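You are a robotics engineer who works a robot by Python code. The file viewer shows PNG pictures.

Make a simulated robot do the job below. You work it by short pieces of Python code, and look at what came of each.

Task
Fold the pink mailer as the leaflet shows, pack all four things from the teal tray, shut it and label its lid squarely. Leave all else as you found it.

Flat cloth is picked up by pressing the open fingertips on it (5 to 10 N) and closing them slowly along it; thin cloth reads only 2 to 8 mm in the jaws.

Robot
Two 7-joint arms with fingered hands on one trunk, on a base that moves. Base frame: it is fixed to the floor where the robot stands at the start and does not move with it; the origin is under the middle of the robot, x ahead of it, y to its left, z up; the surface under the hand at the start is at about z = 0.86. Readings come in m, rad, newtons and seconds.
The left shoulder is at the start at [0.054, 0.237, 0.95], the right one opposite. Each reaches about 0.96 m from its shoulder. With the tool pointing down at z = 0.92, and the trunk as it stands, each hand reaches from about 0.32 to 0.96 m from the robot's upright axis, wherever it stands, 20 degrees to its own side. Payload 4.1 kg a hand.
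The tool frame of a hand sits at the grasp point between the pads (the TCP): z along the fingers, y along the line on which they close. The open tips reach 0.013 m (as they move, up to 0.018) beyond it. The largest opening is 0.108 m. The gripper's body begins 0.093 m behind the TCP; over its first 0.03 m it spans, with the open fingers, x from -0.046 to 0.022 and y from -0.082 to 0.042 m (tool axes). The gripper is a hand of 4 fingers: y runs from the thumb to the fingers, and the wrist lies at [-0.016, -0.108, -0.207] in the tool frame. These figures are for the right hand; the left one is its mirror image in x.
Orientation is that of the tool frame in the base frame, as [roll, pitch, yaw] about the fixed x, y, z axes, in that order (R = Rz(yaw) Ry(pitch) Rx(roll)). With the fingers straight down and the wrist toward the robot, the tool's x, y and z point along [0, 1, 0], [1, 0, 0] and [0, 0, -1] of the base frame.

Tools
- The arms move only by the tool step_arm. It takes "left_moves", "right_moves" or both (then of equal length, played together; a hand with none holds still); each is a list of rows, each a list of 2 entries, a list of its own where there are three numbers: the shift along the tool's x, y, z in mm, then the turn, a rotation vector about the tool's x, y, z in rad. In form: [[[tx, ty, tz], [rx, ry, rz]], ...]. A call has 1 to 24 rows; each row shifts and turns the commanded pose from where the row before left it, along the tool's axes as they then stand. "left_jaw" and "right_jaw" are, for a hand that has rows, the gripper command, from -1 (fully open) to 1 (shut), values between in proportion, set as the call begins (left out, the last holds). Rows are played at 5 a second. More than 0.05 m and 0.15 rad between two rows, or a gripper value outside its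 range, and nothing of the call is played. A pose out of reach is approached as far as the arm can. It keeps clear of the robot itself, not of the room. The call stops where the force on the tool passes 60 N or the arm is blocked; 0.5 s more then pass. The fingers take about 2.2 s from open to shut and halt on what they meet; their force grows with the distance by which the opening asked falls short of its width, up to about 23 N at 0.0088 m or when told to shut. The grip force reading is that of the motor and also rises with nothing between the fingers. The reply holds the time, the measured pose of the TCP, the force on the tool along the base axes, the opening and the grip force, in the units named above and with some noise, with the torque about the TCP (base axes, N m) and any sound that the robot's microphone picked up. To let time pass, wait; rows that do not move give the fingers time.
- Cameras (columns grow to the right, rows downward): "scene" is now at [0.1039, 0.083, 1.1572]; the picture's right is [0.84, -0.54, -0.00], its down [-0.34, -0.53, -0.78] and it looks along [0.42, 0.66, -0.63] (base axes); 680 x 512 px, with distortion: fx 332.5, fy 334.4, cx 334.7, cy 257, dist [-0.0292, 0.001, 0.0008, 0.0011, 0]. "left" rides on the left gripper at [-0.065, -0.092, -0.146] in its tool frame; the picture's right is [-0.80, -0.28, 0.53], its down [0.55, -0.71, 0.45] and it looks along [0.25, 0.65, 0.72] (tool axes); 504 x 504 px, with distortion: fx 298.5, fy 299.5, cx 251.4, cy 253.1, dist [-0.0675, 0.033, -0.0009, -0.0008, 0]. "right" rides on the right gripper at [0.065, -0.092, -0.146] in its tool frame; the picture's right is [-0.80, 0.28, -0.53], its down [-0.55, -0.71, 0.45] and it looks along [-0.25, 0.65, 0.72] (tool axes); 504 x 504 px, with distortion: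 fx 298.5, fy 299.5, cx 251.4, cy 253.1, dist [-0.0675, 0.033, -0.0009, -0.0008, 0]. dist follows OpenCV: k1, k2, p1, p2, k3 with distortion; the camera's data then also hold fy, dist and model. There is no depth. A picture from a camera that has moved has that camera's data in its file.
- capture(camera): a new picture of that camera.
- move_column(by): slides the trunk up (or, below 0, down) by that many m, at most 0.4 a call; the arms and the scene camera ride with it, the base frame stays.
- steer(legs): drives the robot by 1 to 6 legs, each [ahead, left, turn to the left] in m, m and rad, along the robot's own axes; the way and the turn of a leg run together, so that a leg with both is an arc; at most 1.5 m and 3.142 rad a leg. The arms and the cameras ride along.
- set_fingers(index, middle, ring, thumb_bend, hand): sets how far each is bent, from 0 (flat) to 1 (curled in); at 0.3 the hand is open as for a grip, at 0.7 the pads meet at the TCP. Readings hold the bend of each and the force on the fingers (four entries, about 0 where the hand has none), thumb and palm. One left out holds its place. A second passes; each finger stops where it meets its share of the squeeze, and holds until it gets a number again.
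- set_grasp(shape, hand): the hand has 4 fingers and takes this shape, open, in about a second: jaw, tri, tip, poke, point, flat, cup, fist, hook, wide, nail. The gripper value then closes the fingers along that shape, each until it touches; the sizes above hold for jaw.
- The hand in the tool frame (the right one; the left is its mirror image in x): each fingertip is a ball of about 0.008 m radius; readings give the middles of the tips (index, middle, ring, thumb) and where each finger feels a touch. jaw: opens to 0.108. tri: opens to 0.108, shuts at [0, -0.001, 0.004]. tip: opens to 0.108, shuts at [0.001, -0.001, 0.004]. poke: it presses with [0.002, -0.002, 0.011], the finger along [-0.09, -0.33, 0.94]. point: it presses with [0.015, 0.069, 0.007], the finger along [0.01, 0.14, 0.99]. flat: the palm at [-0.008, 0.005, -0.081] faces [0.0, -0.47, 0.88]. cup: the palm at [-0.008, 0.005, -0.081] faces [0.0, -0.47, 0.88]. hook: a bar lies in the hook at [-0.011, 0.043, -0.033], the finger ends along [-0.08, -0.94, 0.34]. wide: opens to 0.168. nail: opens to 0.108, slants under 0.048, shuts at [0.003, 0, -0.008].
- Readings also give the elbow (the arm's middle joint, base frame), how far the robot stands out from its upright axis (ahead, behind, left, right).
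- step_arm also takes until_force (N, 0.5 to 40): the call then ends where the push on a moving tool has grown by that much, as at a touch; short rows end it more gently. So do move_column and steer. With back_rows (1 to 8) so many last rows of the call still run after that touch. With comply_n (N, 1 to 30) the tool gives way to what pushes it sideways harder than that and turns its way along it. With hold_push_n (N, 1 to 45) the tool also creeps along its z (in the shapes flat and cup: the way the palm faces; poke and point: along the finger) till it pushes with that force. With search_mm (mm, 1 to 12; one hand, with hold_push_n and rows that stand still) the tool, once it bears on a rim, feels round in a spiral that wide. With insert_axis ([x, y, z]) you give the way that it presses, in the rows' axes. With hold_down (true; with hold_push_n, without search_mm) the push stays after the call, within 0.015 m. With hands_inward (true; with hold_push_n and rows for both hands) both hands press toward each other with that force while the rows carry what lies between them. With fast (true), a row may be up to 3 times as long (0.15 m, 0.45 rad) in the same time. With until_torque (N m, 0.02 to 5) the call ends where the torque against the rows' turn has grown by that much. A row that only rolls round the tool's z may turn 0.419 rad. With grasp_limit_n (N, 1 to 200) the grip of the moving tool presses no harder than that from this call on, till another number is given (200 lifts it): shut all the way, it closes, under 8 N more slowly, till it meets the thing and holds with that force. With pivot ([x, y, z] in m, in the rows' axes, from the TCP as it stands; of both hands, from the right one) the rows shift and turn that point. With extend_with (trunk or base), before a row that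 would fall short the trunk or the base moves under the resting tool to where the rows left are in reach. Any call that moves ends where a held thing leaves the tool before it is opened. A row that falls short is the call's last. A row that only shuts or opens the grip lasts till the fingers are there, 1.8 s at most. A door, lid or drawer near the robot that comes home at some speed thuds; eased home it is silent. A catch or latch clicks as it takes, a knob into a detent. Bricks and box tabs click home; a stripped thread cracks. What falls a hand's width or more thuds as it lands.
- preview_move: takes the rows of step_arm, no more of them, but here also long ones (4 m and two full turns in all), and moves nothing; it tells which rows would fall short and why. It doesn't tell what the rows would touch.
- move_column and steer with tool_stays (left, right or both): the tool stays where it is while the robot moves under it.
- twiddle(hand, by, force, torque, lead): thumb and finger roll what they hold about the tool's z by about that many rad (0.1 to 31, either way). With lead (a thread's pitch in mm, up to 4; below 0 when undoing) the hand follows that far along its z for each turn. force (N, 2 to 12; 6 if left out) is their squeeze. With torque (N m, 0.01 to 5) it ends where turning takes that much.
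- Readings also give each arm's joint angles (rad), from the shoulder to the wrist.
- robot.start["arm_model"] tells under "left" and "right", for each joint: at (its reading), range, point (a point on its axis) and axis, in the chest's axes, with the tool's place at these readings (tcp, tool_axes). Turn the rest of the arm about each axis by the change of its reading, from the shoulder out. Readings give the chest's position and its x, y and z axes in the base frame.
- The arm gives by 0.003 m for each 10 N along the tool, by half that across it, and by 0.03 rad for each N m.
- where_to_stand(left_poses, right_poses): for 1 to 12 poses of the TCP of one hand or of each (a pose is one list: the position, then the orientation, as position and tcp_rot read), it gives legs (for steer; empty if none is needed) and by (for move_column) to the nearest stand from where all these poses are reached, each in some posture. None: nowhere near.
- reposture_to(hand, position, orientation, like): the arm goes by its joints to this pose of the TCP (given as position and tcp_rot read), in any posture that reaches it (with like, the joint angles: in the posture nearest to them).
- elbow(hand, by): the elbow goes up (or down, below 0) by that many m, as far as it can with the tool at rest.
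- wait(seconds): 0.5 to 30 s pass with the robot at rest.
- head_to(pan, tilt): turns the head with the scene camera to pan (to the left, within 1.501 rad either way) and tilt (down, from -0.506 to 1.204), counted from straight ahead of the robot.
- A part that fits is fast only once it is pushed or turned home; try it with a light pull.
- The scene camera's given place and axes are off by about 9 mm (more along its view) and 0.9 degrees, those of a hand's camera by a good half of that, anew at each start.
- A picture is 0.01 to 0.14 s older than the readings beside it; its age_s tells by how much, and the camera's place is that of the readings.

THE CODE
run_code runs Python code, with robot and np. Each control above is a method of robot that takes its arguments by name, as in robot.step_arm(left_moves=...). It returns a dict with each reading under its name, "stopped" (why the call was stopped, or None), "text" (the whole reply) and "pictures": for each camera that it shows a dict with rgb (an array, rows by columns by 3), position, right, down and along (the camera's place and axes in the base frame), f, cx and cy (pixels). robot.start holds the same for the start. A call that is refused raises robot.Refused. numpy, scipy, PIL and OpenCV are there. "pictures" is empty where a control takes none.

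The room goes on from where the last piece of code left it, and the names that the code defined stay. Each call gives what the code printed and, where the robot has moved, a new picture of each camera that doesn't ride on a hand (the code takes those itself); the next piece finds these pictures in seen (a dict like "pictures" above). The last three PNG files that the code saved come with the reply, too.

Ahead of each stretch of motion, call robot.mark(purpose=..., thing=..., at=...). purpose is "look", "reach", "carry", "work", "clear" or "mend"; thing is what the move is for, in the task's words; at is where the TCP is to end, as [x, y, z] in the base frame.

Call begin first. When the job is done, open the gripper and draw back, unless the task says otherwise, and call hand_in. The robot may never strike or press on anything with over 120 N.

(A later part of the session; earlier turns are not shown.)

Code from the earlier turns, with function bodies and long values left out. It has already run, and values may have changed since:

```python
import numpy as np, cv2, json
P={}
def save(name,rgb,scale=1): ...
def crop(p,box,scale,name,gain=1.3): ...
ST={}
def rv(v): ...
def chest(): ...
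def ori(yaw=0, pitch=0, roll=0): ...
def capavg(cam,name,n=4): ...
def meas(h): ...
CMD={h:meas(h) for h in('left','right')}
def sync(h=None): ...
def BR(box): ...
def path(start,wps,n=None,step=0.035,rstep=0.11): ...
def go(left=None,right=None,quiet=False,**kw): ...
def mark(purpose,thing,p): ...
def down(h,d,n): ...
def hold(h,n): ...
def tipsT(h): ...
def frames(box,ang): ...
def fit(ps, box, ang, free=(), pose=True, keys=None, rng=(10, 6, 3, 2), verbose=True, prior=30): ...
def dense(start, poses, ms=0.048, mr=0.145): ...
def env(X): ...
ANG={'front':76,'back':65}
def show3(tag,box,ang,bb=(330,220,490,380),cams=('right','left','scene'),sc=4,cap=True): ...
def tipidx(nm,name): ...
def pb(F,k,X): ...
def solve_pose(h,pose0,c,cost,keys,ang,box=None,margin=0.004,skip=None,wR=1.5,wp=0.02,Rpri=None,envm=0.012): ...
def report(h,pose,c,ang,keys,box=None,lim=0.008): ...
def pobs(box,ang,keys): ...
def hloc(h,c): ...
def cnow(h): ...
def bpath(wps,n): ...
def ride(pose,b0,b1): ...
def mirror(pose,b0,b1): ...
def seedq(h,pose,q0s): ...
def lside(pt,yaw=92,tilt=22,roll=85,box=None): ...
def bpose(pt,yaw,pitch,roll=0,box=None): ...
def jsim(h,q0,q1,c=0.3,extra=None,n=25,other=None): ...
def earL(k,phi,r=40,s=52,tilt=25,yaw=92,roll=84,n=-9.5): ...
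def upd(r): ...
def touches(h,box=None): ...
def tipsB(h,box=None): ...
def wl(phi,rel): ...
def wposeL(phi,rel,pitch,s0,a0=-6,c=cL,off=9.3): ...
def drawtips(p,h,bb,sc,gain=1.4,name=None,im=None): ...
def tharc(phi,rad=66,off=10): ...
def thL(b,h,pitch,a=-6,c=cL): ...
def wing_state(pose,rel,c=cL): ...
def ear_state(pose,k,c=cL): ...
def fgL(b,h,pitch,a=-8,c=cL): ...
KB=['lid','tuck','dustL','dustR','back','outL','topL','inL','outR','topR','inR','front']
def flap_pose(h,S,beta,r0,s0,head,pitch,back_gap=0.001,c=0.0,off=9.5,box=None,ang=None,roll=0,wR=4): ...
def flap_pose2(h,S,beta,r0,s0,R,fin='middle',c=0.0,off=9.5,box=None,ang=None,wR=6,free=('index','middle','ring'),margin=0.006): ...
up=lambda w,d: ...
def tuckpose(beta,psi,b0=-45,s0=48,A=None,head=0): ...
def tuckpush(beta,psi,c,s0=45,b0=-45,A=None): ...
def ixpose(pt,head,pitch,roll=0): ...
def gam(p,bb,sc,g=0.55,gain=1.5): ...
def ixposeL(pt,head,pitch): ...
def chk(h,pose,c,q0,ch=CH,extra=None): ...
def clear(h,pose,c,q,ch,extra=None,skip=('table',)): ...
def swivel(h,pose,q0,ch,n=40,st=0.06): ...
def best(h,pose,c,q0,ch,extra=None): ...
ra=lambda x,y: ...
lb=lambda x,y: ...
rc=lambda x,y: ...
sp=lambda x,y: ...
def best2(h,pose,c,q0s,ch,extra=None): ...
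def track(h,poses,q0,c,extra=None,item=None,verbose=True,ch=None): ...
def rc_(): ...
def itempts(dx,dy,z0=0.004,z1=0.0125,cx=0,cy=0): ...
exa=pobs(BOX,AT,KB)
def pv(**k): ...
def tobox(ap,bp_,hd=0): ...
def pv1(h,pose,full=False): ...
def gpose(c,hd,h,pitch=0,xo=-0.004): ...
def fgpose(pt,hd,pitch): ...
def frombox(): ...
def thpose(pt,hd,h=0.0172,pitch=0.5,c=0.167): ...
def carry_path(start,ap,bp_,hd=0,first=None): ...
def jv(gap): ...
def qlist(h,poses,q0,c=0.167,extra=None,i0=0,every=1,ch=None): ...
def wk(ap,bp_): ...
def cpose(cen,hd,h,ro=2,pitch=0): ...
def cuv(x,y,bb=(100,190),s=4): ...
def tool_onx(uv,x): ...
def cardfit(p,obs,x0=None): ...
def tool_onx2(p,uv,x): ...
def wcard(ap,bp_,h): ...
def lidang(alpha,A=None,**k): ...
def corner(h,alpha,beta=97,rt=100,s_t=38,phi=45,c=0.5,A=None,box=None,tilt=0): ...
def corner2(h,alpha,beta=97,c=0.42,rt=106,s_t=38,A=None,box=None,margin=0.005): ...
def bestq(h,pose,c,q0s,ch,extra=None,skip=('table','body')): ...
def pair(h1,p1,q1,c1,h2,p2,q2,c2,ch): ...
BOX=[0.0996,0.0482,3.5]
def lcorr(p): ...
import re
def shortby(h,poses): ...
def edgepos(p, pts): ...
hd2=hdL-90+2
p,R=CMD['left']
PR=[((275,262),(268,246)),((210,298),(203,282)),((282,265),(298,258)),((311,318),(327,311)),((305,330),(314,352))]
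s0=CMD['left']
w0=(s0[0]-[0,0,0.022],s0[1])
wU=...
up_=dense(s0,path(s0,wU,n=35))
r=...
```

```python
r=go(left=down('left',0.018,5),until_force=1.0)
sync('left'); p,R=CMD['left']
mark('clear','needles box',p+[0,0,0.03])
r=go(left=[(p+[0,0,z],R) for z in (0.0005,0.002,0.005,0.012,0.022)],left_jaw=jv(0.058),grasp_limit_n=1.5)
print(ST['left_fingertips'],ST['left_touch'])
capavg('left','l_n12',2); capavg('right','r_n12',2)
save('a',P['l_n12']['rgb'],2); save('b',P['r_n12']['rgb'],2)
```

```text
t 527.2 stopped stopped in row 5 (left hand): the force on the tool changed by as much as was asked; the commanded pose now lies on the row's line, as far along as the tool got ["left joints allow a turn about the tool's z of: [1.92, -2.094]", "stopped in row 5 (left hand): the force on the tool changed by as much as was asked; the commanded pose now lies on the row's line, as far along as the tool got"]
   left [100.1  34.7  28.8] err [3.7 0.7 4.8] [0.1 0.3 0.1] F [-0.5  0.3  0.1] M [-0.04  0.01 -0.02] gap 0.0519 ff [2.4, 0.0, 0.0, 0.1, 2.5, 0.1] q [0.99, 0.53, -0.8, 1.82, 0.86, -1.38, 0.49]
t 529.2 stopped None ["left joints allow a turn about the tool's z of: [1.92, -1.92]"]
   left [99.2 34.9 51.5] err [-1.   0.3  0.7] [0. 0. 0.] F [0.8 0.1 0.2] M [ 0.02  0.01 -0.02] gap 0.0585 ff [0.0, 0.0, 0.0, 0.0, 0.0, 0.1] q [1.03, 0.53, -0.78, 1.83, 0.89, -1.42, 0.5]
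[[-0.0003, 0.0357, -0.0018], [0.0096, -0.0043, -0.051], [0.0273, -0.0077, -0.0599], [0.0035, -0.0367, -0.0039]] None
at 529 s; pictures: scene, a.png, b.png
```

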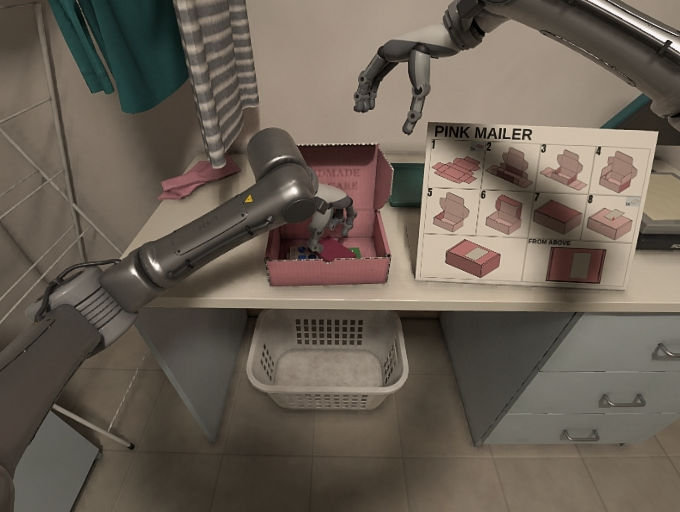

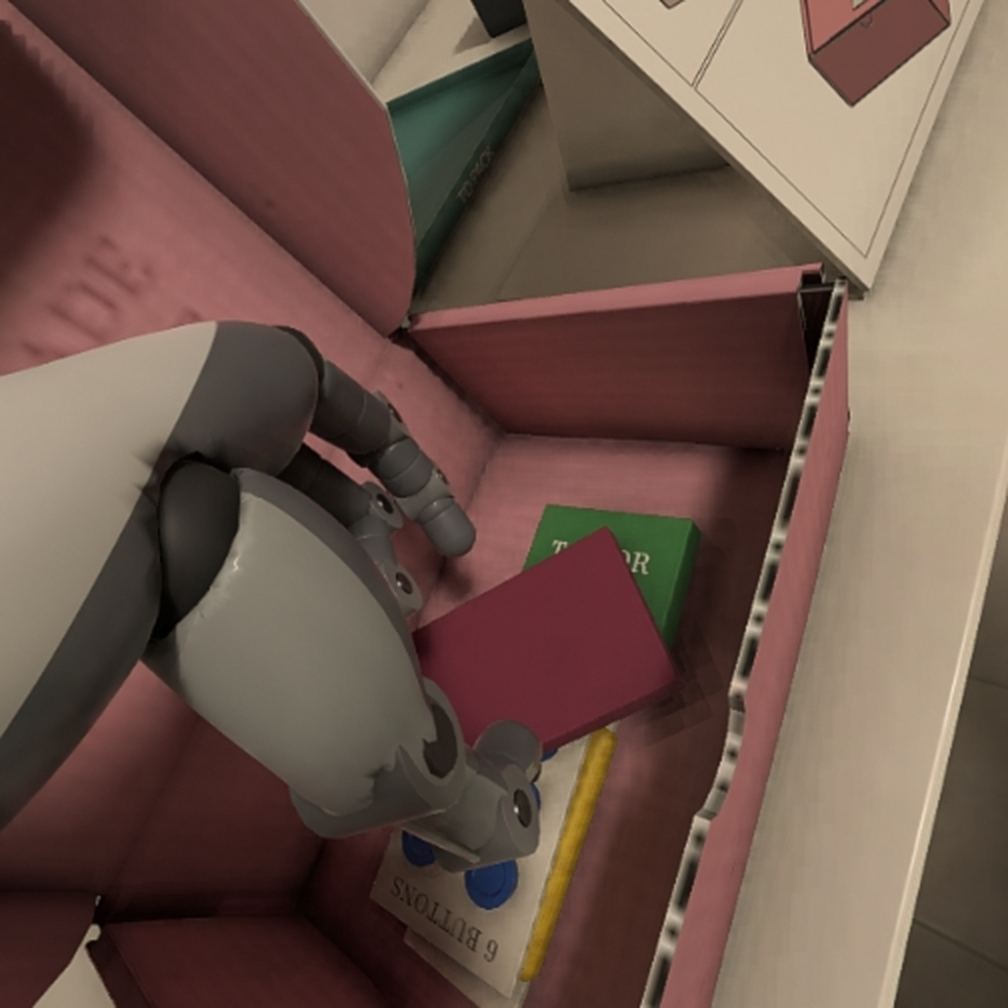

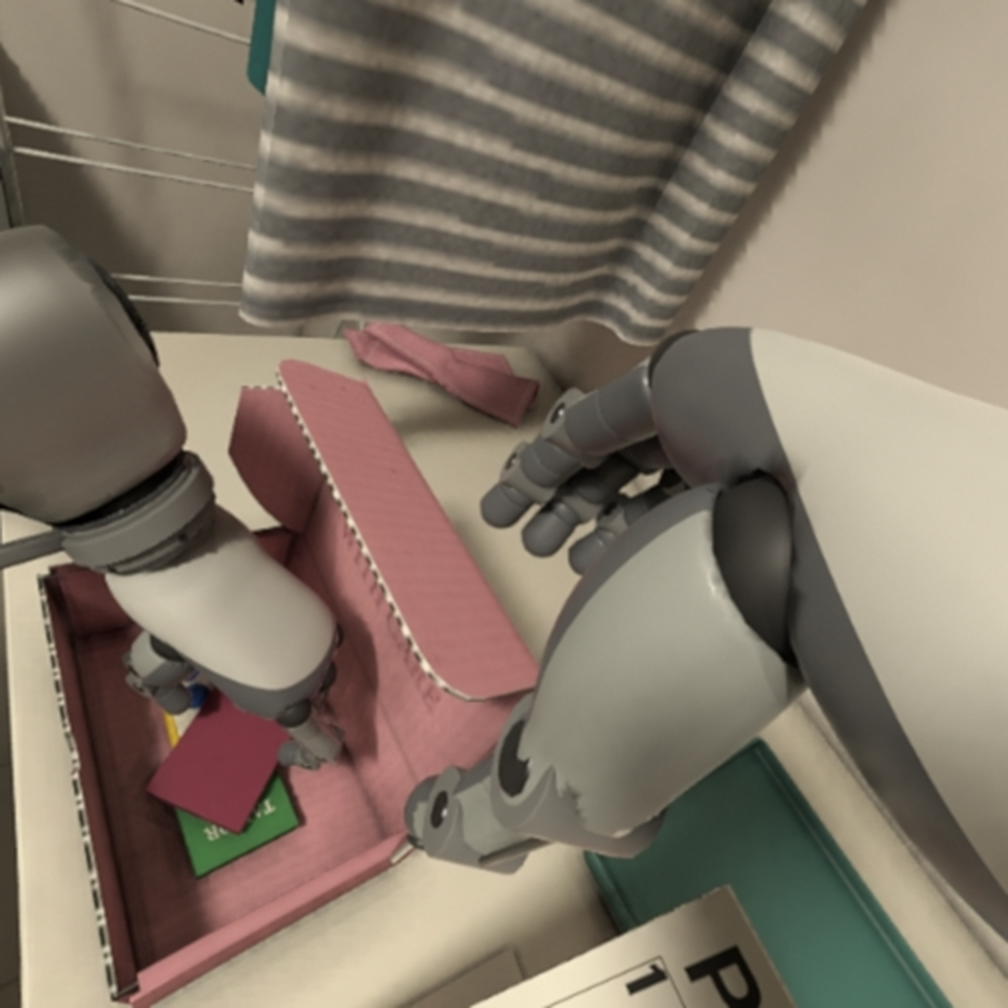

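```python
def corner3(h,alpha,beta,c,rt=106,s_t=36,gap_t=0,gap_i=0,A=None,box=None,margin=0.005,envm=0.018,p0=None,wR=6,Rpri=None):
    box=box or BOX; S='L' if h=='left' else 'R'; sg=1 if S=='L' else -1
    p00,A=corner(h,alpha,beta,rt,s_t,45,c,A,box); p0=p0 or p00
    def cost(X,nm,F,p,R):
        t=pb(F,'dust'+S,X[tipidx(nm,'thumb')]); i=pb(F,'lid',X[tipidx(nm,'index')])
        return [(t[0]-148.5-rt)*0.5,(sg*t[1]-107.5-s_t)*0.5,(t[2]+9.5+gap_t)*3,(i[2]+9.5+gap_i)*3,max(0,i[0]-278)*2]
    def skip(nm): return [('dust'+S,np.where(nm=='thumb')[0][-3:],-0.001),('lid',np.where(nm=='index')[0][-3:],-0.001)]
    return solve_pose(h,p0,c,cost,['lid','tuck','dust'+S],A,box=box,margin=margin,skip=skip,wR=wR,envm=envm,Rpri=Rpri),A
def envc(h,ps,c):
    L_,rad,nm=hloc(h,c); X=ps[0]+L_@ps[1].T; E=env(X)
    return {k:(round((d-rad).min()*1000),str(nm[(d-rad).argmin()])) for k,d in E.items() if (d-rad).min()<0.04 and k!='body'}
def cinfo(h,ps,c,A):
    S='L' if h=='left' else 'R'; F_=frames(BOX,A); L_,rad,nm=hloc(h,c); X=ps[0]+L_@ps[1].T
    print(h,report(h,ps,c,A,KB),envc(h,ps,c)); print('     thumb on flap',np.round(pb(F_,'dust'+S,X[tipidx(nm,'thumb')])),'index on lid',np.round(pb(F_,'lid',X[tipidx(nm,'index')])))
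AL0=180-ANG['back']-ANG['lid']; print('alpha now',AL0)
for h,b0 in (('left',69),('right',75)):
    for c in (0.42,0.3):
        ps,A=corner3(h,AL0,b0,c,gap_t=4,gap_i=4); cinfo(h,ps,c,A)
    ps,A=corner3(h,AL0,97,0.42); cinfo(h,ps,0.42,A)
```

```text
alpha now 94.5
left p [ 85.4 106.3 176.9] z [-0.36  0.29 -0.88] y [ 0.64 -0.61 -0.47] th [ 62. 134. 193.] ix [103.  77. 156.] | lid/index 4, tuck/thumb-8 2, dustL/thumb-1 2 {'shirt': (17, 'wrist')}
     thumb on flap [265. 145. -14.] index on lid [231.  77. -14.]
left p [ 85.4  98.6 177.4] z [-0.36  0.3  -0.88] y [ 0.56 -0.69 -0.46] th [ 63. 134. 196.] ix [103.  63. 154.] | lid/index 4, tuck/thumb-8 3, dustL/thumb-1 2 {'shirt': (17, 'wrist')}
     thumb on flap [268. 145. -14.] index on lid [229.  63. -14.]
left p [ 83.7  86.1 183.6] z [-0.43  0.21 -0.88] y [ 0.61 -0.65 -0.46] th [ 61. 115. 199.] ix [100.  55. 164.] | lid/index -0, tuck/thumb-4 -5, dustL/thumb-1 0 {'shirt': (16, 'wrist')}
     thumb on flap [271. 138. -11.] index on lid [239.  55. -10.]
right p [ 84.5 -99.1 184.4] z [-0.09  0.05 -1.  ] y [ 0.7   0.72 -0.03] th [  60. -130.  183.] ix [105. -65. 180.] | lid/index 4, tuck/index-6 6, dustR/thumb 3 {}
     thumb on flap [ 255. -144.  -14.] index on lid [256. -65. -14.]
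right p [ 84.5 -91.6 185.9] z [-0.14  0.11 -0.99] y [ 0.62  0.78 -0.  ] th [  60. -130.  183.] ix [105. -50. 183.] | lid/index 4, tuck/index-4 6, dustR/thumb 3 {'leaflet': (36, 'flange')}
     thumb on flap [ 255. -144.  -14.] index on lid [259. -50. -14.]
right p [ 80.4 -83.1 187.5] z [-0.23  0.25 -0.94] y [0.72 0.7  0.02] th [  55. -113.  183.] ix [101. -49. 187.] | lid/index -0, tuck/index-4 6, tuck/thumb-8 5, dustR/thumb -1 {'leaflet': (25, 'flange')}
     thumb on flap [ 255. -143.  -10.] index on lid [263. -49. -10.]
at 529 s; pictures: none, as the robot has not moved
```

```python
def leaned(h,alpha,beta,c,lean,phi=45,tilt=0,rt=106,s_t=36):
    ps,A=corner(h,alpha,beta,rt,s_t,phi,c,tilt=tilt); L_,rad,nm=hloc(h,c); th=ps[0]+ps[1]@L_[tipidx(nm,'thumb')]
    Rn=rv(BR(BOX)[:,1]*np.radians(-lean))@ps[1]; return (th-Rn@L_[tipidx(nm,'thumb')],Rn)
for lean in (15,25):
  for phi in (45,35):
    for beta,g_,c in ((69,4,0.36),(97,0,0.42)):
        p0=leaned('left',AL0,beta,c,lean,phi)
        ps,A=corner3('left',AL0,beta,c,gap_t=g_,gap_i=g_,p0=p0,envm=0.015); print(lean,phi,beta,end=' '); cinfo('left',ps,c,A)
```

```text
15 45 69 left p [ 84.5 101.2 201. ] z [ 0.23 -0.01 -0.97] y [ 0.69 -0.71  0.17] th [ 59. 134. 192.] ix [108.  65. 203.] | lid/index-3 1, tuck/index-3 1, dustL/thumb-1 3 {'shirt': (14, 'palm')}
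     thumb on flap [264. 148. -13.] index on lid [278.  65. -15.]
15 45 97 left p [ 76.7  87.8 199.5] z [ 0.11 -0.16 -0.98] y [ 0.82 -0.54  0.18] th [ 47. 112. 190.] ix [104.  59. 203.] | lid/index-2 0, tuck/index-2 1, tuck/thumb-8 2, dustL/thumb -1 {'shirt': (13, 'palm')}
     thumb on flap [261. 152. -10.] index on lid [278.  59. -11.]
15 35 69 left p [ 84.4 101.3 201. ] z [ 0.23 -0.01 -0.97] y [ 0.69 -0.71  0.17] th [ 59. 134. 192.] ix [108.  65. 203.] | lid/index-3 1, tuck/index-3 1, dustL/thumb-1 3 {'shirt': (14, 'palm')}
     thumb on flap [264. 148. -13.] index on lid [278.  65. -15.]
15 35 97 left p [ 76.6  87.9 199.5] z [ 0.11 -0.16 -0.98] y [ 0.83 -0.53  0.18] th [ 47. 112. 190.] ix [104.  59. 203.] | lid/index-2 0, tuck/index-2 1, tuck/thumb-8 2, dustL/thumb -1 {'shirt': (13, 'palm')}
     thumb on flap [261. 152. -10.] index on lid [278.  59. -11.]
25 45 69 left p [ 84.6 101.1 201. ] z [ 0.23 -0.01 -0.97] y [ 0.68 -0.71  0.17] th [ 59. 134. 192.] ix [108.  65. 203.] | lid/index-3 1, tuck/index-3 1, dustL/thumb-1 3 {'shirt': (14, 'palm')}
     thumb on flap [264. 148. -13.] index on lid [278.  65. -15.]
25 45 97 left p [ 76.8  87.7 199.4] z [ 0.11 -0.16 -0.98] y [ 0.82 -0.54  0.18] th [ 47. 112. 190.] ix [104.  59. 203.] | lid/index-2 0, tuck/index-2 1, tuck/thumb-8 2, dustL/thumb -1 {'shirt': (13, 'palm')}
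     thumb on flap [260. 151. -10.] index on lid [278.  59. -11.]
25 35 69 left p [ 84.5 101.3 201. ] z [ 0.23 -0.01 -0.97] y [ 0.69 -0.71  0.17] th [ 59. 134. 192.] ix [108.  65. 203.] | lid/index-3 1, tuck/index-3 1, dustL/thumb-1 3 {'shirt': (14, 'palm')}
     thumb on flap [264. 148. -13.] index on lid [278.  65. -15.]
25 35 97 left p [ 76.7  87.8 199.4] z [ 0.11 -0.16 -0.98] y [ 0.83 -0.53  0.18] th [ 47. 112. 190.] ix [104.  59. 203.] | lid/index-2 0, tuck/index-2 1, tuck/thumb-8 2, dustL/thumb -1 {'shirt': (13, 'palm')}
     thumb on flap [260. 152. -10.] index on lid [278.  59. -11.]
at 529 s; pictures: none, as the robot has not moved
```

```python
import linecache
ks=sorted([k for k in linecache.cache if re.fullmatch(r'code\d+',k)],key=lambda k:int(k[4:]))
print(len(ks),ks[:2],ks[-1])
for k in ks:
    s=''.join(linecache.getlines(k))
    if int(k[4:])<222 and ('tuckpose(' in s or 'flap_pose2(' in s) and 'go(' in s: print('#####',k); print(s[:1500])
```

```text
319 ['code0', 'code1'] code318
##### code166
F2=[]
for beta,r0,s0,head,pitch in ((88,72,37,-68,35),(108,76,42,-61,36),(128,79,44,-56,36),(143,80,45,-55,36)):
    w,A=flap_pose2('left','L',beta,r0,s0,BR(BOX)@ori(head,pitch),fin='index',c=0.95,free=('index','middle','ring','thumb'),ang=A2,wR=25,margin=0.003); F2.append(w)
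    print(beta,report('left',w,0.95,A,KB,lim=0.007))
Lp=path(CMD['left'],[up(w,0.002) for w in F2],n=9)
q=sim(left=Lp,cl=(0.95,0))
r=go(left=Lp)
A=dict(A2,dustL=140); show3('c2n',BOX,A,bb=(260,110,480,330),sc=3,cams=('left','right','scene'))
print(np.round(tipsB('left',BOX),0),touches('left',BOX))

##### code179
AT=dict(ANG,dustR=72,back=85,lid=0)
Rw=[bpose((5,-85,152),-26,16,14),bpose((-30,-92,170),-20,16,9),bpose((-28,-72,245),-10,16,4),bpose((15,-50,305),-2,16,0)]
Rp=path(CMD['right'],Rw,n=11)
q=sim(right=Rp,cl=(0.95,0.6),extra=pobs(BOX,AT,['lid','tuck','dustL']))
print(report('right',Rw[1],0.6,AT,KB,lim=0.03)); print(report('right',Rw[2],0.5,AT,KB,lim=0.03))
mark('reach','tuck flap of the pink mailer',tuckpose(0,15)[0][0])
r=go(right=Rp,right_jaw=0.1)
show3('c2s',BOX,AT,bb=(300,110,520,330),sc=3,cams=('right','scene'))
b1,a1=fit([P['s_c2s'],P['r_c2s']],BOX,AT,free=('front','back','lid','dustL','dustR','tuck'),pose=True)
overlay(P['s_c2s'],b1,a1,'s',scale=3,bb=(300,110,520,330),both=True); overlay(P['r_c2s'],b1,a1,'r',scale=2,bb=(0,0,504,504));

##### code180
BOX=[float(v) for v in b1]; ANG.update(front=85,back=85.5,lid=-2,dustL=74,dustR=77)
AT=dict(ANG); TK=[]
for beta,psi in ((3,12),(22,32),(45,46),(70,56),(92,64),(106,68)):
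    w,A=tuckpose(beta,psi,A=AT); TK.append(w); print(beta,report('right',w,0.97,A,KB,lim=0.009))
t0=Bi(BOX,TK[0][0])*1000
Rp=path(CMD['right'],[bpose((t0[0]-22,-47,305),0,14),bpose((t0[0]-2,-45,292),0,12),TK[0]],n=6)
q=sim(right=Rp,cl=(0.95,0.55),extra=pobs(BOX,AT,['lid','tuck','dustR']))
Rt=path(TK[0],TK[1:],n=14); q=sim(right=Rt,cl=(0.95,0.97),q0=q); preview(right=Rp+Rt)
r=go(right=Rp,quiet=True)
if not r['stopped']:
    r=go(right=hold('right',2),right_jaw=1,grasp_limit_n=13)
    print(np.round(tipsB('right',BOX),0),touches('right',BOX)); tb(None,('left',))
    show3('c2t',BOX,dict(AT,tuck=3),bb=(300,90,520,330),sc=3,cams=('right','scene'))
at 529 s; pictures: none, as the robot has not moved
```

```python
def lidrel(ps,A0,A1,box=None):
    box=box or BOX; R0_,t0_=frames(box,A0)['lid']; R1_,t1_=frames(box,A1)['lid']; D=R1_@R0_.T; return (t1_+D@(ps[0]-t0_),D@ps[1])
cC=0.40
R0p,A_=corner3('right',AL0,75,cC,gap_t=5,gap_i=5); cinfo('right',R0p,cC,A_)
R1p,A_=corner3('right',83,75,cC,gap_t=3,gap_i=0); cinfo('right',R1p,cC,A_)
R2p,A2_=corner3('right',81,97,cC); cinfo('right',R2p,cC,A2_)
L1p,A_=corner3('left',83,69,cC,gap_t=5,gap_i=5,envm=0.015,p0=leaned('left',83,69,cC,6)); cinfo('left',L1p,cC,A_)
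L2p,A2_=corner3('left',81,97,cC,envm=0.015,p0=leaned('left',81,97,cC,4)); cinfo('left',L2p,cC,A2_)
for al in (60,38):
    A3_=lidang(al,dustL=97,dustR=97)
    for h,ps in (('left',L2p),('right',R2p)): cinfo(h,lidrel(ps,A2_,A3_),cC,A3_)
```

```text
right p [ 85.  -98.9 183.6] z [-0.08  0.02 -1.  ] y [ 0.69  0.72 -0.04] th [  60. -131.  183.] ix [106. -64. 178.] | lid/index 5, tuck/index-6 7, dustR/thumb 4 {}
     thumb on flap [ 255. -144.  -15.] index on lid [254. -64. -15.]
right p [ 61.3 -95.7 179.6] z [-0.05  0.07 -1.  ] y [0.64 0.76 0.02] th [  38. -129.  176.] ix [ 80. -59. 177.] | lid/index -0, dustR/thumb 2 {'leaflet': (37, 'palm')}
     thumb on flap [ 255. -144.  -13.] index on lid [251. -59. -10.]
right p [ 54.  -81.9 184.2] z [-0.01  0.26 -0.96] y [0.68 0.71 0.19] th [  30. -113.  174.] ix [ 74. -47. 189.] | lid/index -0, tuck/index-4 6, tuck/thumb-8 5, dustR/thumb -1 {'leaflet': (31, 'palm')}
     thumb on flap [ 255. -143.  -10.] index on lid [263. -47. -10.]
left p [ 64.2 101.2 183.5] z [ 0.16 -0.03 -0.99] y [ 0.65 -0.75  0.13] th [ 42. 134. 176.] ix [ 84.  65. 184.] | lid/index 5, tuck/index-6 5, dustL/thumb 4 {'shirt': (15, 'palm')}
     thumb on flap [255. 144. -15.] index on lid [257.  65. -15.]
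left p [ 52.2  82.9 186.6] z [ 0.08 -0.24 -0.97] y [ 0.7  -0.67  0.22] th [ 27. 112. 175.] ix [ 74.  49. 193.] | lid/index 0, tuck/index-3 4, tuck/thumb-8 3, dustL/thumb -1 {'shirt': (14, 'palm')}
     thumb on flap [256. 146. -10.] index on lid [267.  49. -10.]
left p [ 14.1  82.9 168.2] z [ 0.42 -0.24 -0.87] y [ 0.58 -0.67  0.46] th [ -5. 112. 148.] ix [ 32.  49. 182.] | lid/index 0, tuck/index-3 4, tuck/thumb-8 3, dustL/thumb -1 {}
     thumb on flap [256. 146. -10.] index on lid [267.  49. -10.]
right p [ 16.7 -81.9 166.6] z [ 0.33  0.26 -0.9 ] y [0.57 0.71 0.42] th [  -2. -113.  148.] ix [ 34. -47. 179.] | lid/index -0, tuck/index-4 6, tuck/thumb-8 5, dustR/thumb -1 {}
     thumb on flap [ 255. -143.  -10.] index on lid [263. -47. -10.]
left p [-16.   82.9 135.6] z [ 0.72 -0.24 -0.65] y [ 0.36 -0.67  0.64] th [-26. 112. 110.] ix [ -4.  49. 155.] | lid/index 0, tuck/index-3 4, tuck/thumb-8 3, dustL/thumb -1 {}
     thumb on flap [256. 146. -10.] index on lid [267.  49. -10.]
right p [-13.  -81.9 135.1] z [ 0.65  0.26 -0.71] y [0.37 0.71 0.6 ] th [ -23. -113.  111.] ix [ -2. -47. 153.] | lid/index -0, tuck/index-4 6, tuck/thumb-8 5, dustR/thumb -1 {}
     thumb on flap [ 255. -143.  -10.] index on lid [263. -47. -10.]
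at 529 s; pictures: none, as the robot has not moved
```

```python
sL=CMD['left']; sR=CMD['right']; qL=np.array(ST['left_joint angles']); qR=np.array(ST['right_joint angles'])
Lx=(np.array([0.025,0.13,0.235]),ori(-45,4))
l1=dense(sL,path(sL,[bpose((-6,-12,80),-45,0),bpose((-22,-2,118),-45,0),(np.array([0.04,0.085,0.175]),ori(-45,0)),Lx],n=11))
r1=dense(sR,path(sR,[(R0p[0]+[0.002,-0.003,0.07],R0p[1]),R0p],n=11))
QL1=track('left',l1,qL,0.4,extra=exa); QR1=track('right',r1,qR,cC,extra=exa)
A83=lidang(83); ex83=pobs(BOX,A83,KB)
l2=dense(Lx,path(Lx,[(np.array([0.075,0.16,0.295]),L1p[1]),(L1p[0]+[-0.022,0.003,0.095],L1p[1]),(L1p[0]+[-0.006,0.001,0.05],L1p[1]),L1p],n=14))
QL2=track('left',l2,QL1[-1],cC,extra=ex83)
print(pv(left=l1+l2,right=r1))
print(min(pair('left',w_,q,cC,'right',R1p,QR1[-1],cC,chest()) for w_,q in zip(l2,QL2)))
A3_=lidang(38,dustL=97,dustR=97)
als=np.linspace(81,38,12)
l4=[lidrel(L2p,A2_,lidang(a_)) for a_ in als]; r4=[lidrel(R2p,A2_,lidang(a_)) for a_ in als]
QL4=track('left',[L2p]+l4,QL2[-1],cC); QR4=track('right',[R1p,R2p]+r4,QR1[-1],cC)
print([float(round(q[5],2)) for q in QL4],[float(round(q[5],2)) for q in QR4])
print(min(pair('left',l4[i],QL4[i+1],cC,'right',r4[i],QR4[i+2],cC,chest()) for i in range(12)))
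```

```text
n 11 margin 0.38@10 q [ 1.18  0.92 -0.56  2.13  1.35 -1.49  0.56] elbow [-0.18  0.49  0.24] 
     table 51@0 middle | lid 17@0 ring | tuck 16@4 palm | back 22@0 ring | outR 58@0 index | topR 52@0 index | inR 52@0 index | front 38@2 thumb
  n 11 margin 0.74@5 q [ 1.55  0.74 -1.11  1.33  1.67 -1.17  0.07] elbow [-0.12 -0.34  0.33] 
     leaflet 44@10 flange | lid 4@7 index | tuck 4@7 index | dustR 4@10 thumb
  n 14 margin 0.40@0 q [ 1.21  0.88 -0.77  1.78  1.22 -1.21  0.26] elbow [-0.16  0.47  0.24] 
     shirt 15@13 palm | lid 5@13 index | tuck 5@13 index | dustL 4@13 thumb
every row is in reach
True
(107, 'index', 'index')
  n 13 margin 0.28@12 q [ 0.6   0.82 -0.68  2.23  0.14 -0.77  0.48] elbow [-0.28  0.51  0.06] 
     shirt 14@0 palm
  n 14 margin 0.38@13 q [ 0.84  0.92 -0.91  2.13  0.33 -0.59  0.55] elbow [-0.23 -0.47  0.13] 
     leaflet 31@2 palm
[-1.12, -1.12, -1.08, -1.05, -1.01, -0.99, -0.96, -0.94, -0.91, -0.88, -0.85, -0.81, -0.77] [-1.1, -0.94, -0.94, -0.87, -0.81, -0.76, -0.71, -0.68, -0.66, -0.65, -0.64, -0.63, -0.61, -0.59]
(79, 'index', 'index')
at 529 s; pictures: scene
```

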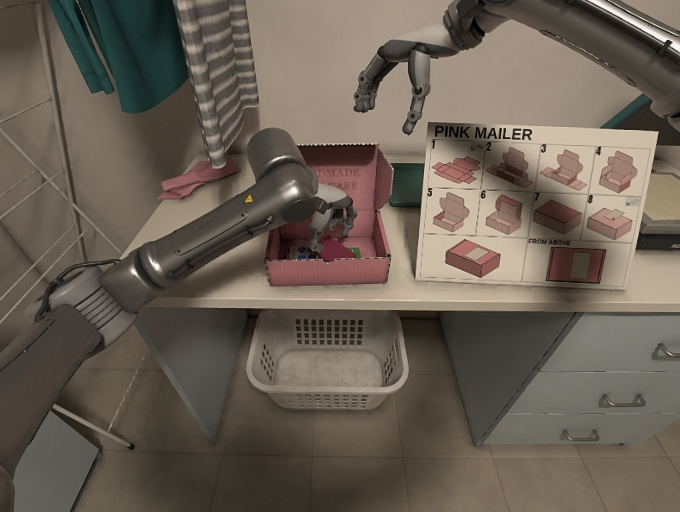

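```python
mark('reach','lid and side flaps of the pink mailer',R0p[0])
r=go(left=l1,right=r1)
r=robot.set_grasp(shape='jaw',hand='left'); upd(r)
print(np.round(tipsB('right'),1).tolist(),ST['right_touch'])
show3('z0',BOX,ANG,bb=(230,70,450,300),sc=3)
```

```text
t 532.6 stopped None ["left joints allow a turn about the tool's z of: [3.316, -3.142]", "right joints allow a turn about the tool's z of: [2.269, -0.698]"]
   left [ 25.1 129.3 236. ] err [ 0.1 -0.7  1. ] [-0.1  0.1 -0.1] F [-0.6 -0.6  0.6] M [ 0.04  0.04 -0.02] gap 0.0585 ff [0.0, 0.1, 0.1, 0.1, 0.0, 0.1] q [1.13, 0.8, -0.44, 2.13, 1.29, -1.64, 0.53]
   right [191.9 -40.5 181.2] err [ 1.4  4.8 -2.4] [ 0.1 -0.6 -0. ] F [ 1.1  0.5 -0.1] M [ 0.02  0.   -0.02] gap 0.0798 ff [0.1, 0.1, 0.1, 0.1, 0.0, 0.0] q [1.55, 0.74, -1.11, 1.34, 1.66, -1.16, 0.08]
[[113.3, -54.1, 176.7], [126.3, -66.9, 175.3], [140.3, -76.9, 177.6], [57.3, -132.4, 180.1]] None
at 534 s; pictures: scene, r.png, l.png, s.png
```

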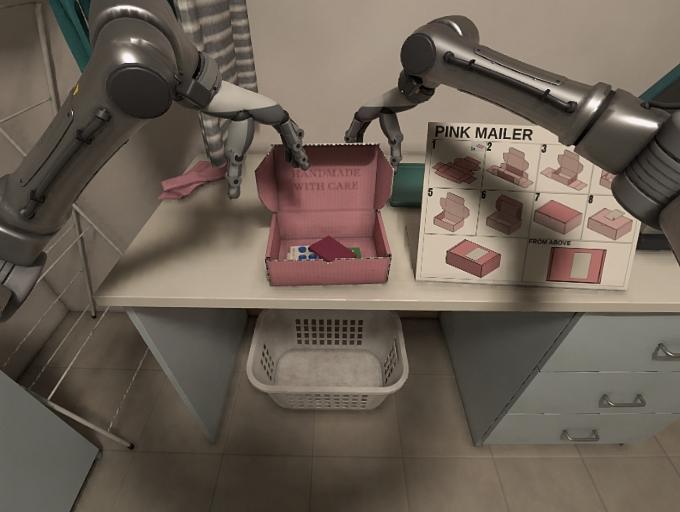

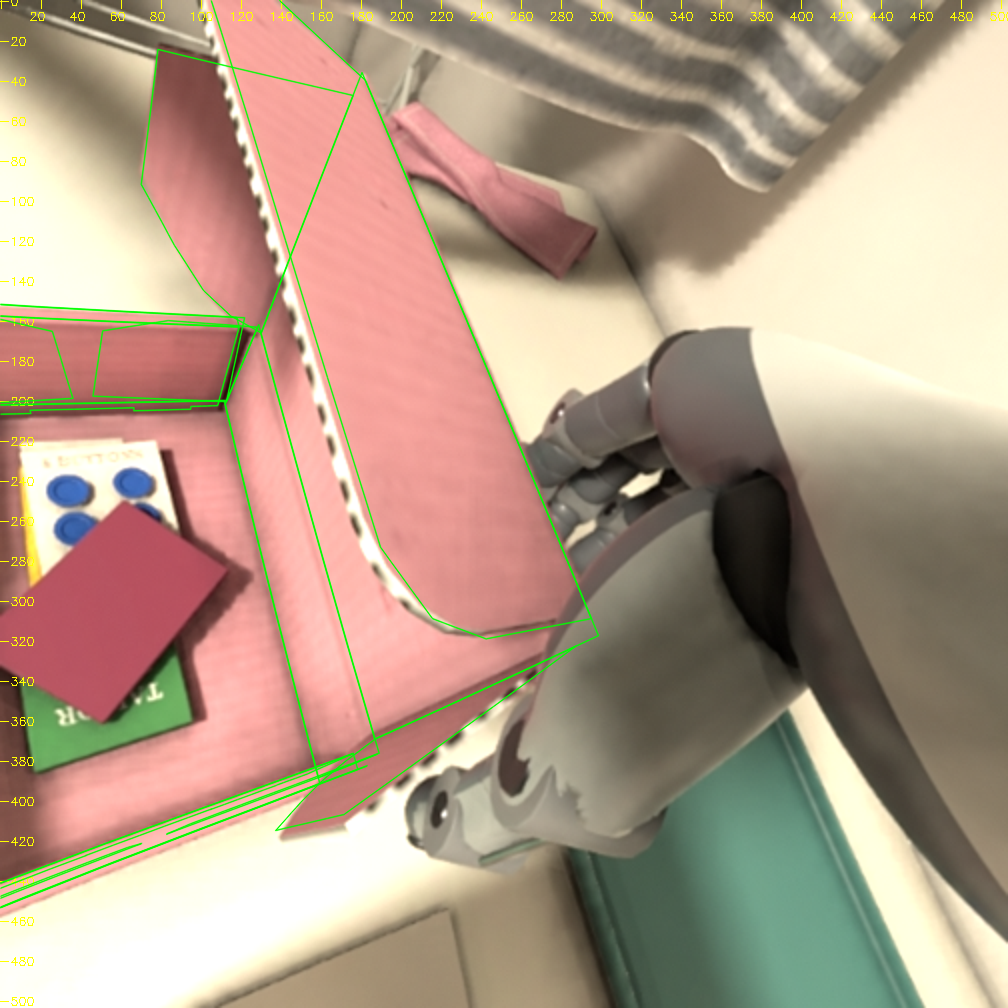

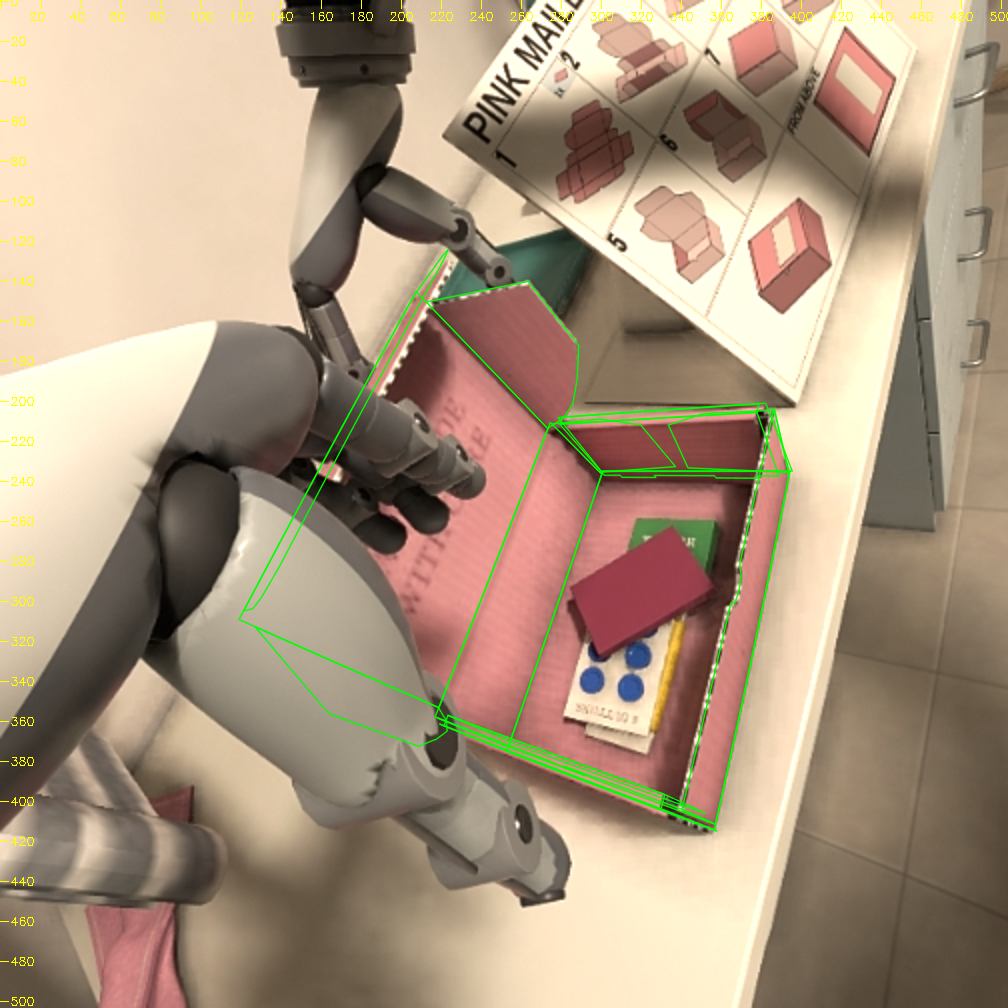

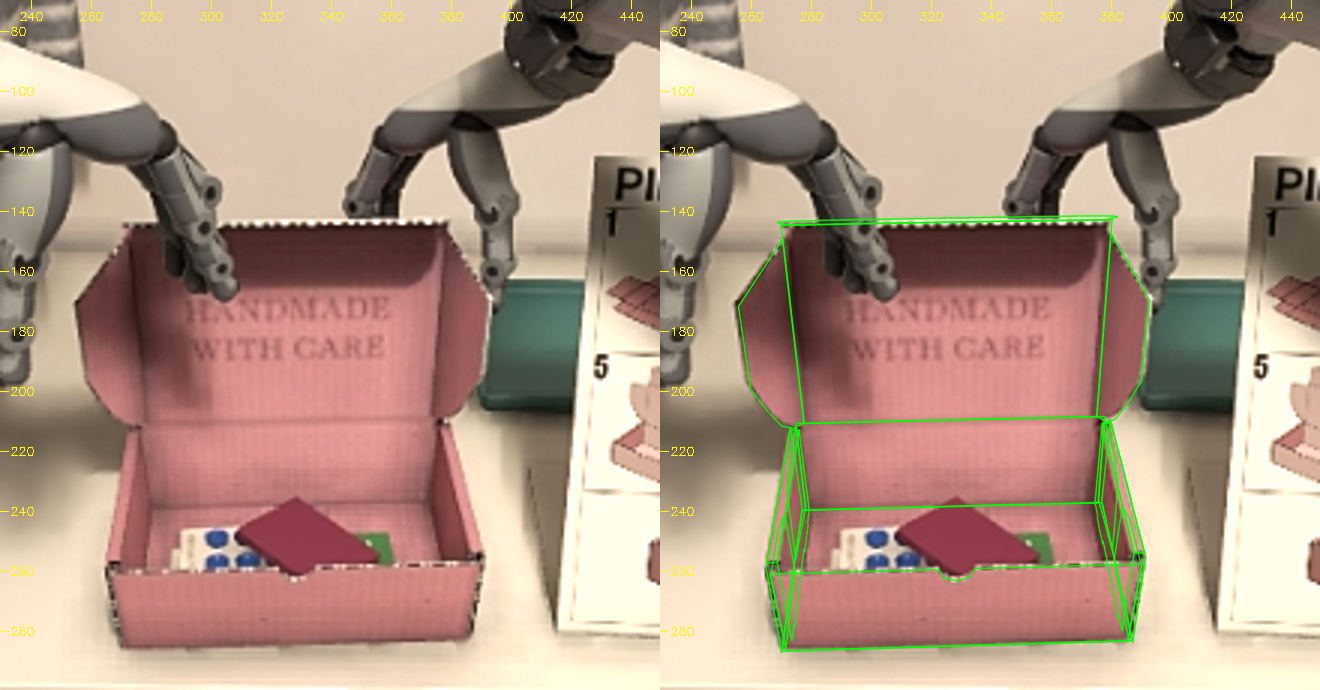

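```python
ANG['tuck']=72
R1c=(R1p[0]+[0,-0.003,0.001],R1p[1])
r2=path(CMD['right'],[R1c],n=6)
mark('work','lid of the pink mailer',R1c[0])
r=go(left=l2,right=r2,left_jaw=jv(0.08),right_jaw=2*cC-1,grasp_limit_n=14)
print(np.round(tipsB('left'),1).tolist(),ST['left_touch']); print(np.round(tipsB('right'),1).tolist(),ST['right_touch'])
A83=lidang(83)
show3('z1',BOX,A83,bb=(230,70,450,300),sc=3)
b1,a1=fit([P['s_z1'],P['r_z1'],P['l_z1']],BOX,A83,free=('back','lid','dustL','dustR','tuck'),pose=True)
```

```text
t 536.3 stopped stopped in row 11 (right hand): the held thing left the tool; the commanded pose is now the measured one ["left joints allow a turn about the tool's z of: [1.571, -3.142]", "right joints allow a turn about the tool's z of: [2.618, -1.047]", 'stopped in row 11 (right hand): the held thing left the tool; the commanded pose is now the measured one']
   left [143.9 155.6 261.4] err [-13.6   2.4  77.9] [-0.1  0.2 -0.1] F [-0.6  1.1 -0.4] M [0. 0. 0.] gap 0.0774 ff [0.0, 0.0, 0.1, 0.0, 0.0, 0.0] q [1.24, 0.76, -0.49, 1.75, 1.2, -1.52, 0.22]
   right [166.  -43.4 179. ] err [-0.6  3.2 -1.6] [ 0.2 -0.2  0.2] F [-0.3 -0.3  0.6] M [-0.01  0.03  0.01] gap 0.0635 ff [0.0, 0.0, 0.0, 0.0, 0.1, 0.1] q [1.49, 0.82, -1.06, 1.49, 1.66, -1.1, 0.08]
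[[76.6, 63.3, 262.6], [89.2, 76.0, 264.3], [102.5, 86.9, 270.4], [24.2, 142.3, 254.5]] None
[[79.7, -59.1, 177.0], [93.7, -71.2, 175.1], [106.3, -81.7, 177.0], [37.8, -127.9, 175.2]] None
fit box [0.0835, 0.0519, 1.2968] {'back': np.float64(83.3), 'lid': np.float64(3.6), 'dustL': np.float64(69.0), 'dustR': np.float64(73.8), 'tuck': np.float64(89.5)} n [252, 121, 81] med 0.31 {'back': 4, 'lid': 52, 'dustL': 46, 'dustR': 36, 'tuck': 48}
at 536 s; pictures: scene, r.png, l.png, s.png
```

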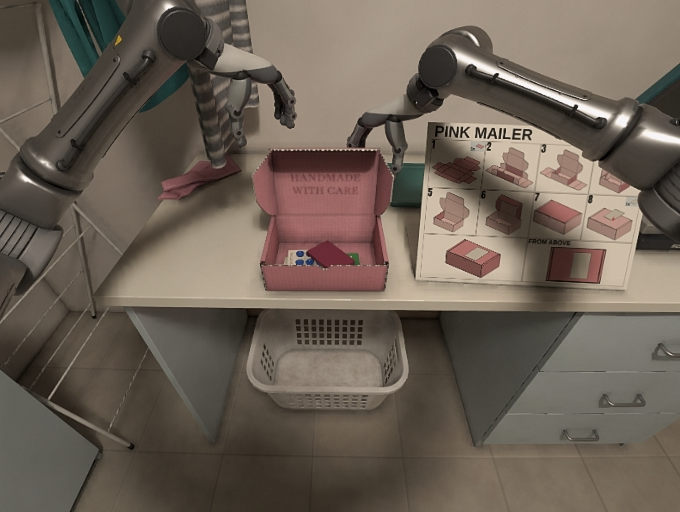

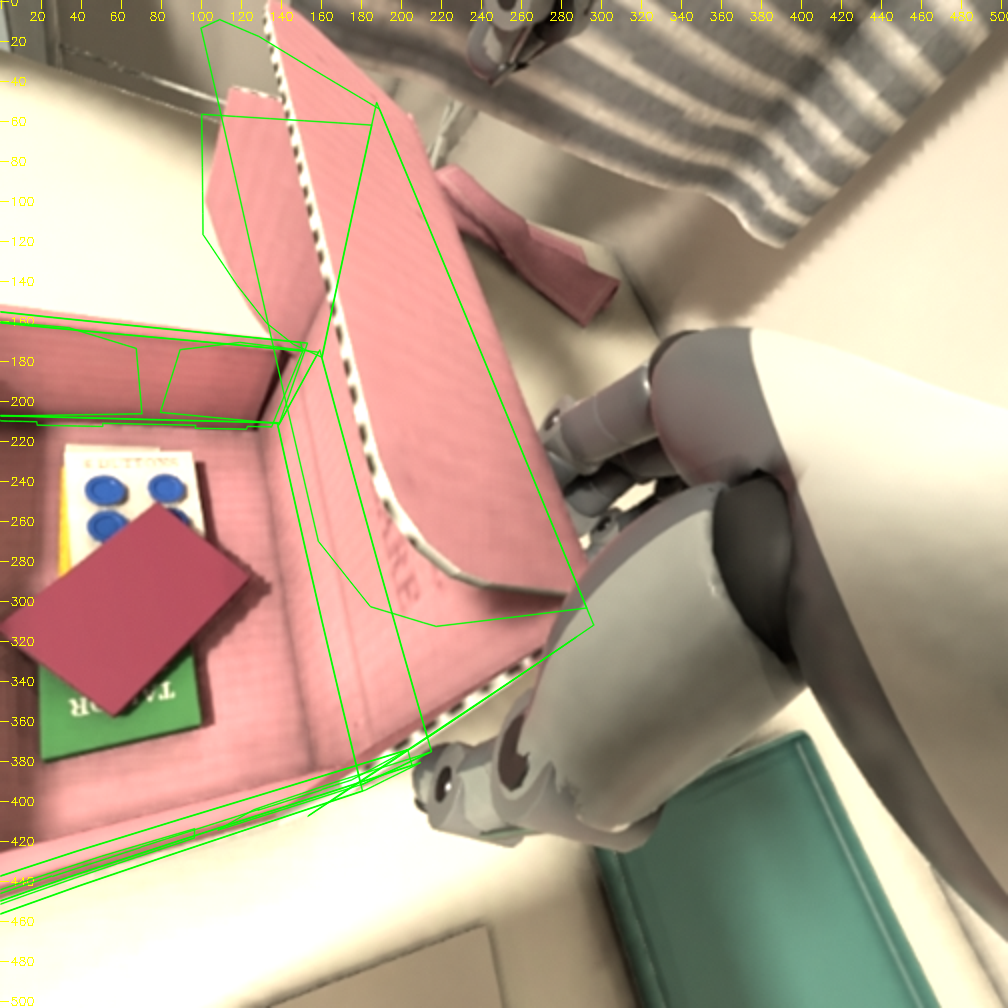

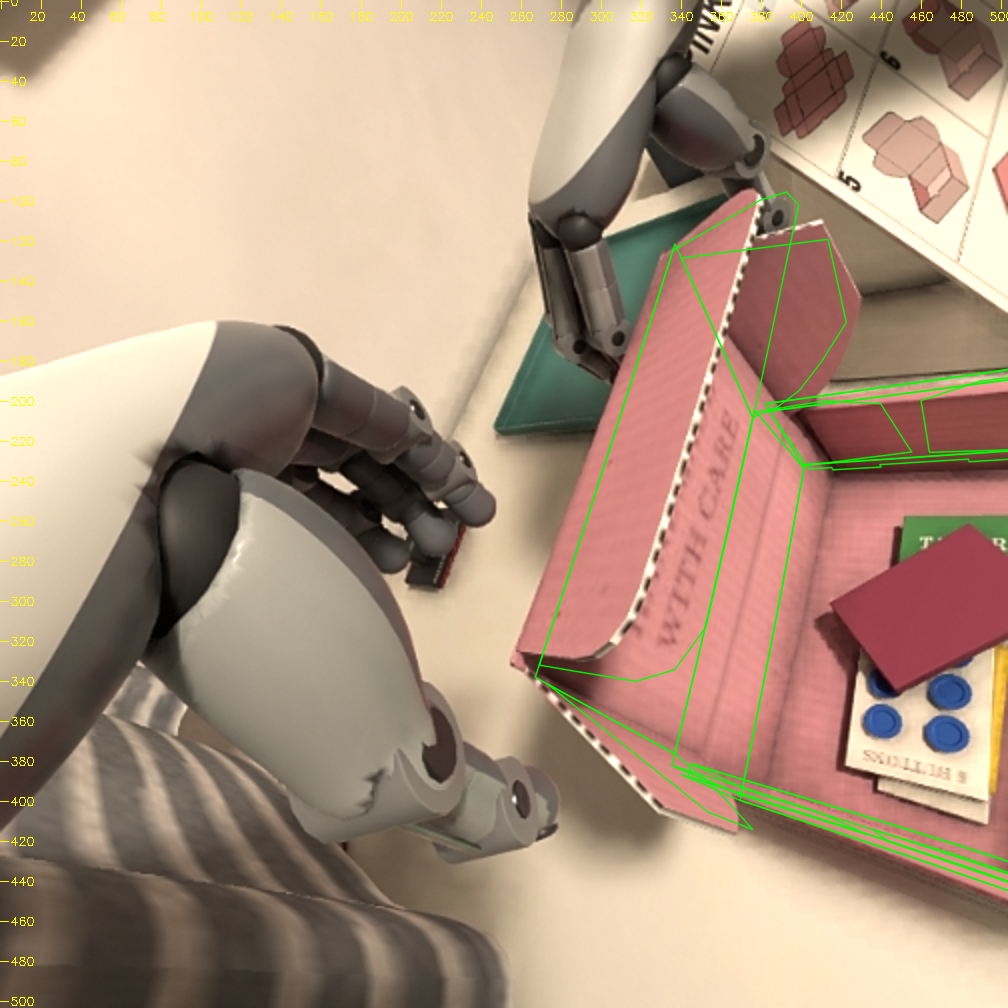

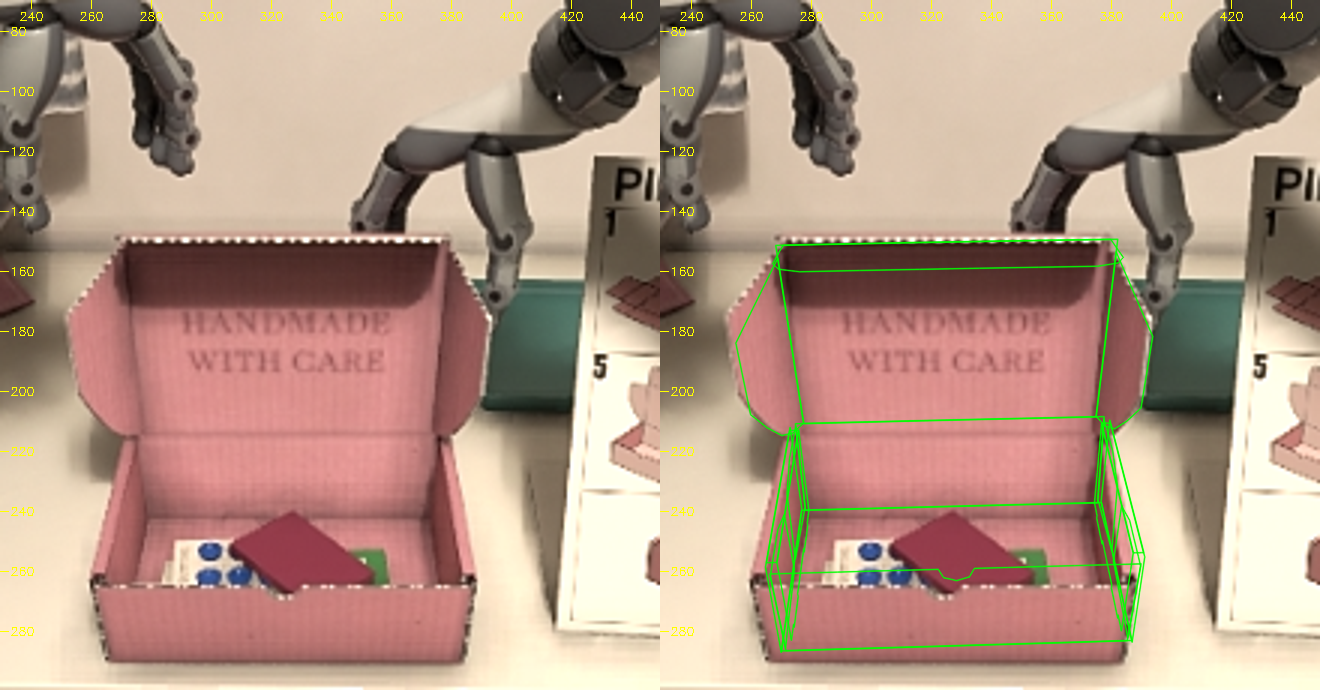

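```python
sync()
b1,a1=fit([P['s_z1'],P['r_z1'],P['l_z1']],b1,dict(ANG,lid=3),free=('back','lid','dustL','dustR','tuck','front'),pose=True)
BOX=[float(v) for v in b1]; ANG.update(back=83.5,lid=round(float(a1['lid']+a1['back']-83.5),1),tuck=72,dustL=69,dustR=74)
AL0=180-ANG['back']-ANG['lid']; print(BOX,AL0)
L1p,A_=corner3('left',AL0,69,cC,gap_t=4,gap_i=4,envm=0.012,p0=leaned('left',AL0,69,cC,6)); cinfo('left',L1p,cC,A_)
L2p,A2_=corner3('left',AL0-1,98,cC,envm=0.012,p0=leaned('left',AL0-1,98,cC,4)); cinfo('left',L2p,cC,A2_)
R2p,A2_=corner3('right',AL0-1,98,cC); cinfo('right',R2p,cC,A2_)
cinfo('right',meas('right'),0.41,ANG)
l3=path(CMD['left'],[(L1p[0]+[0.001,0.002,0.045],L1p[1]),L1p],n=7)
Q=track('left',l3,np.array(ST['left_joint angles']),0.27,extra=pobs(BOX,ANG,KB))
```

```text
fit box [0.0835, 0.0519, 1.2371] {'back': np.float64(83.4), 'lid': np.float64(3.5), 'dustL': np.float64(69.1), 'dustR': np.float64(73.8), 'tuck': np.float64(71.7), 'front': np.float64(84.5)} n [248, 148, 107] med 0.29 {'back': 4, 'lid': 54, 'dustL': 46, 'dustR': 36, 'tuck': 97, 'front': 54}
[0.08350683712750492, 0.05189973898381169, 1.2370633042060013] 93.1
left p [ 79.8 105.6 191.5] z [ 0.1   0.02 -0.99] y [ 0.74 -0.67  0.06] th [ 53. 136. 187.] ix [104.  72. 189.] | lid/index-4 2, tuck/index-4 2, dustL/thumb-1 3 {'shirt': (11, 'wrist')}
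     thumb on flap [259. 151. -13.] index on lid [264.  72. -15.]
left p [ 72.2  84.9 198.9] z [ 0.08 -0.22 -0.97] y [ 0.79 -0.58  0.19] th [ 43. 111. 188.] ix [ 99.  54. 204.] | lid/index-2 1, tuck/index-2 1, tuck/thumb-8 3, dustL/thumb -1 {'shirt': (11, 'palm')}
     thumb on flap [261. 150. -10.] index on lid [278.  54. -11.]
right p [ 75.7 -81.3 187.9] z [-0.2   0.27 -0.94] y [0.7  0.71 0.06] th [  50. -112.  182.] ix [ 97. -46. 189.] | lid/index -0, tuck/index-4 6, tuck/thumb-8 5, dustR/thumb -1 {'leaflet': (25, 'palm')}
     thumb on flap [ 255. -143.  -10.] index on lid [264. -46. -10.]
right p [ 80.4 -97.  179. ] z [-0.05  0.07 -1.  ] y [0.61 0.79 0.03] th [  59. -131.  175.] ix [ 97. -60. 177.] | lid/index -1, tuck/index-6 1, dustR/thumb 4 {'leaflet': (37, 'palm')}
     thumb on flap [ 248. -142.  -14.] index on lid [251. -60.  -9.]
  n 7 margin 0.50@0 q [ 1.19  0.78 -0.64  1.72  1.15 -1.42  0.28] elbow [-0.15  0.44  0.22] 
     shirt 9@2 palm | lid 4@6 index | tuck 4@6 index | dustL 5@6 thumb
at 536 s; pictures: none, as the robot has not moved
```

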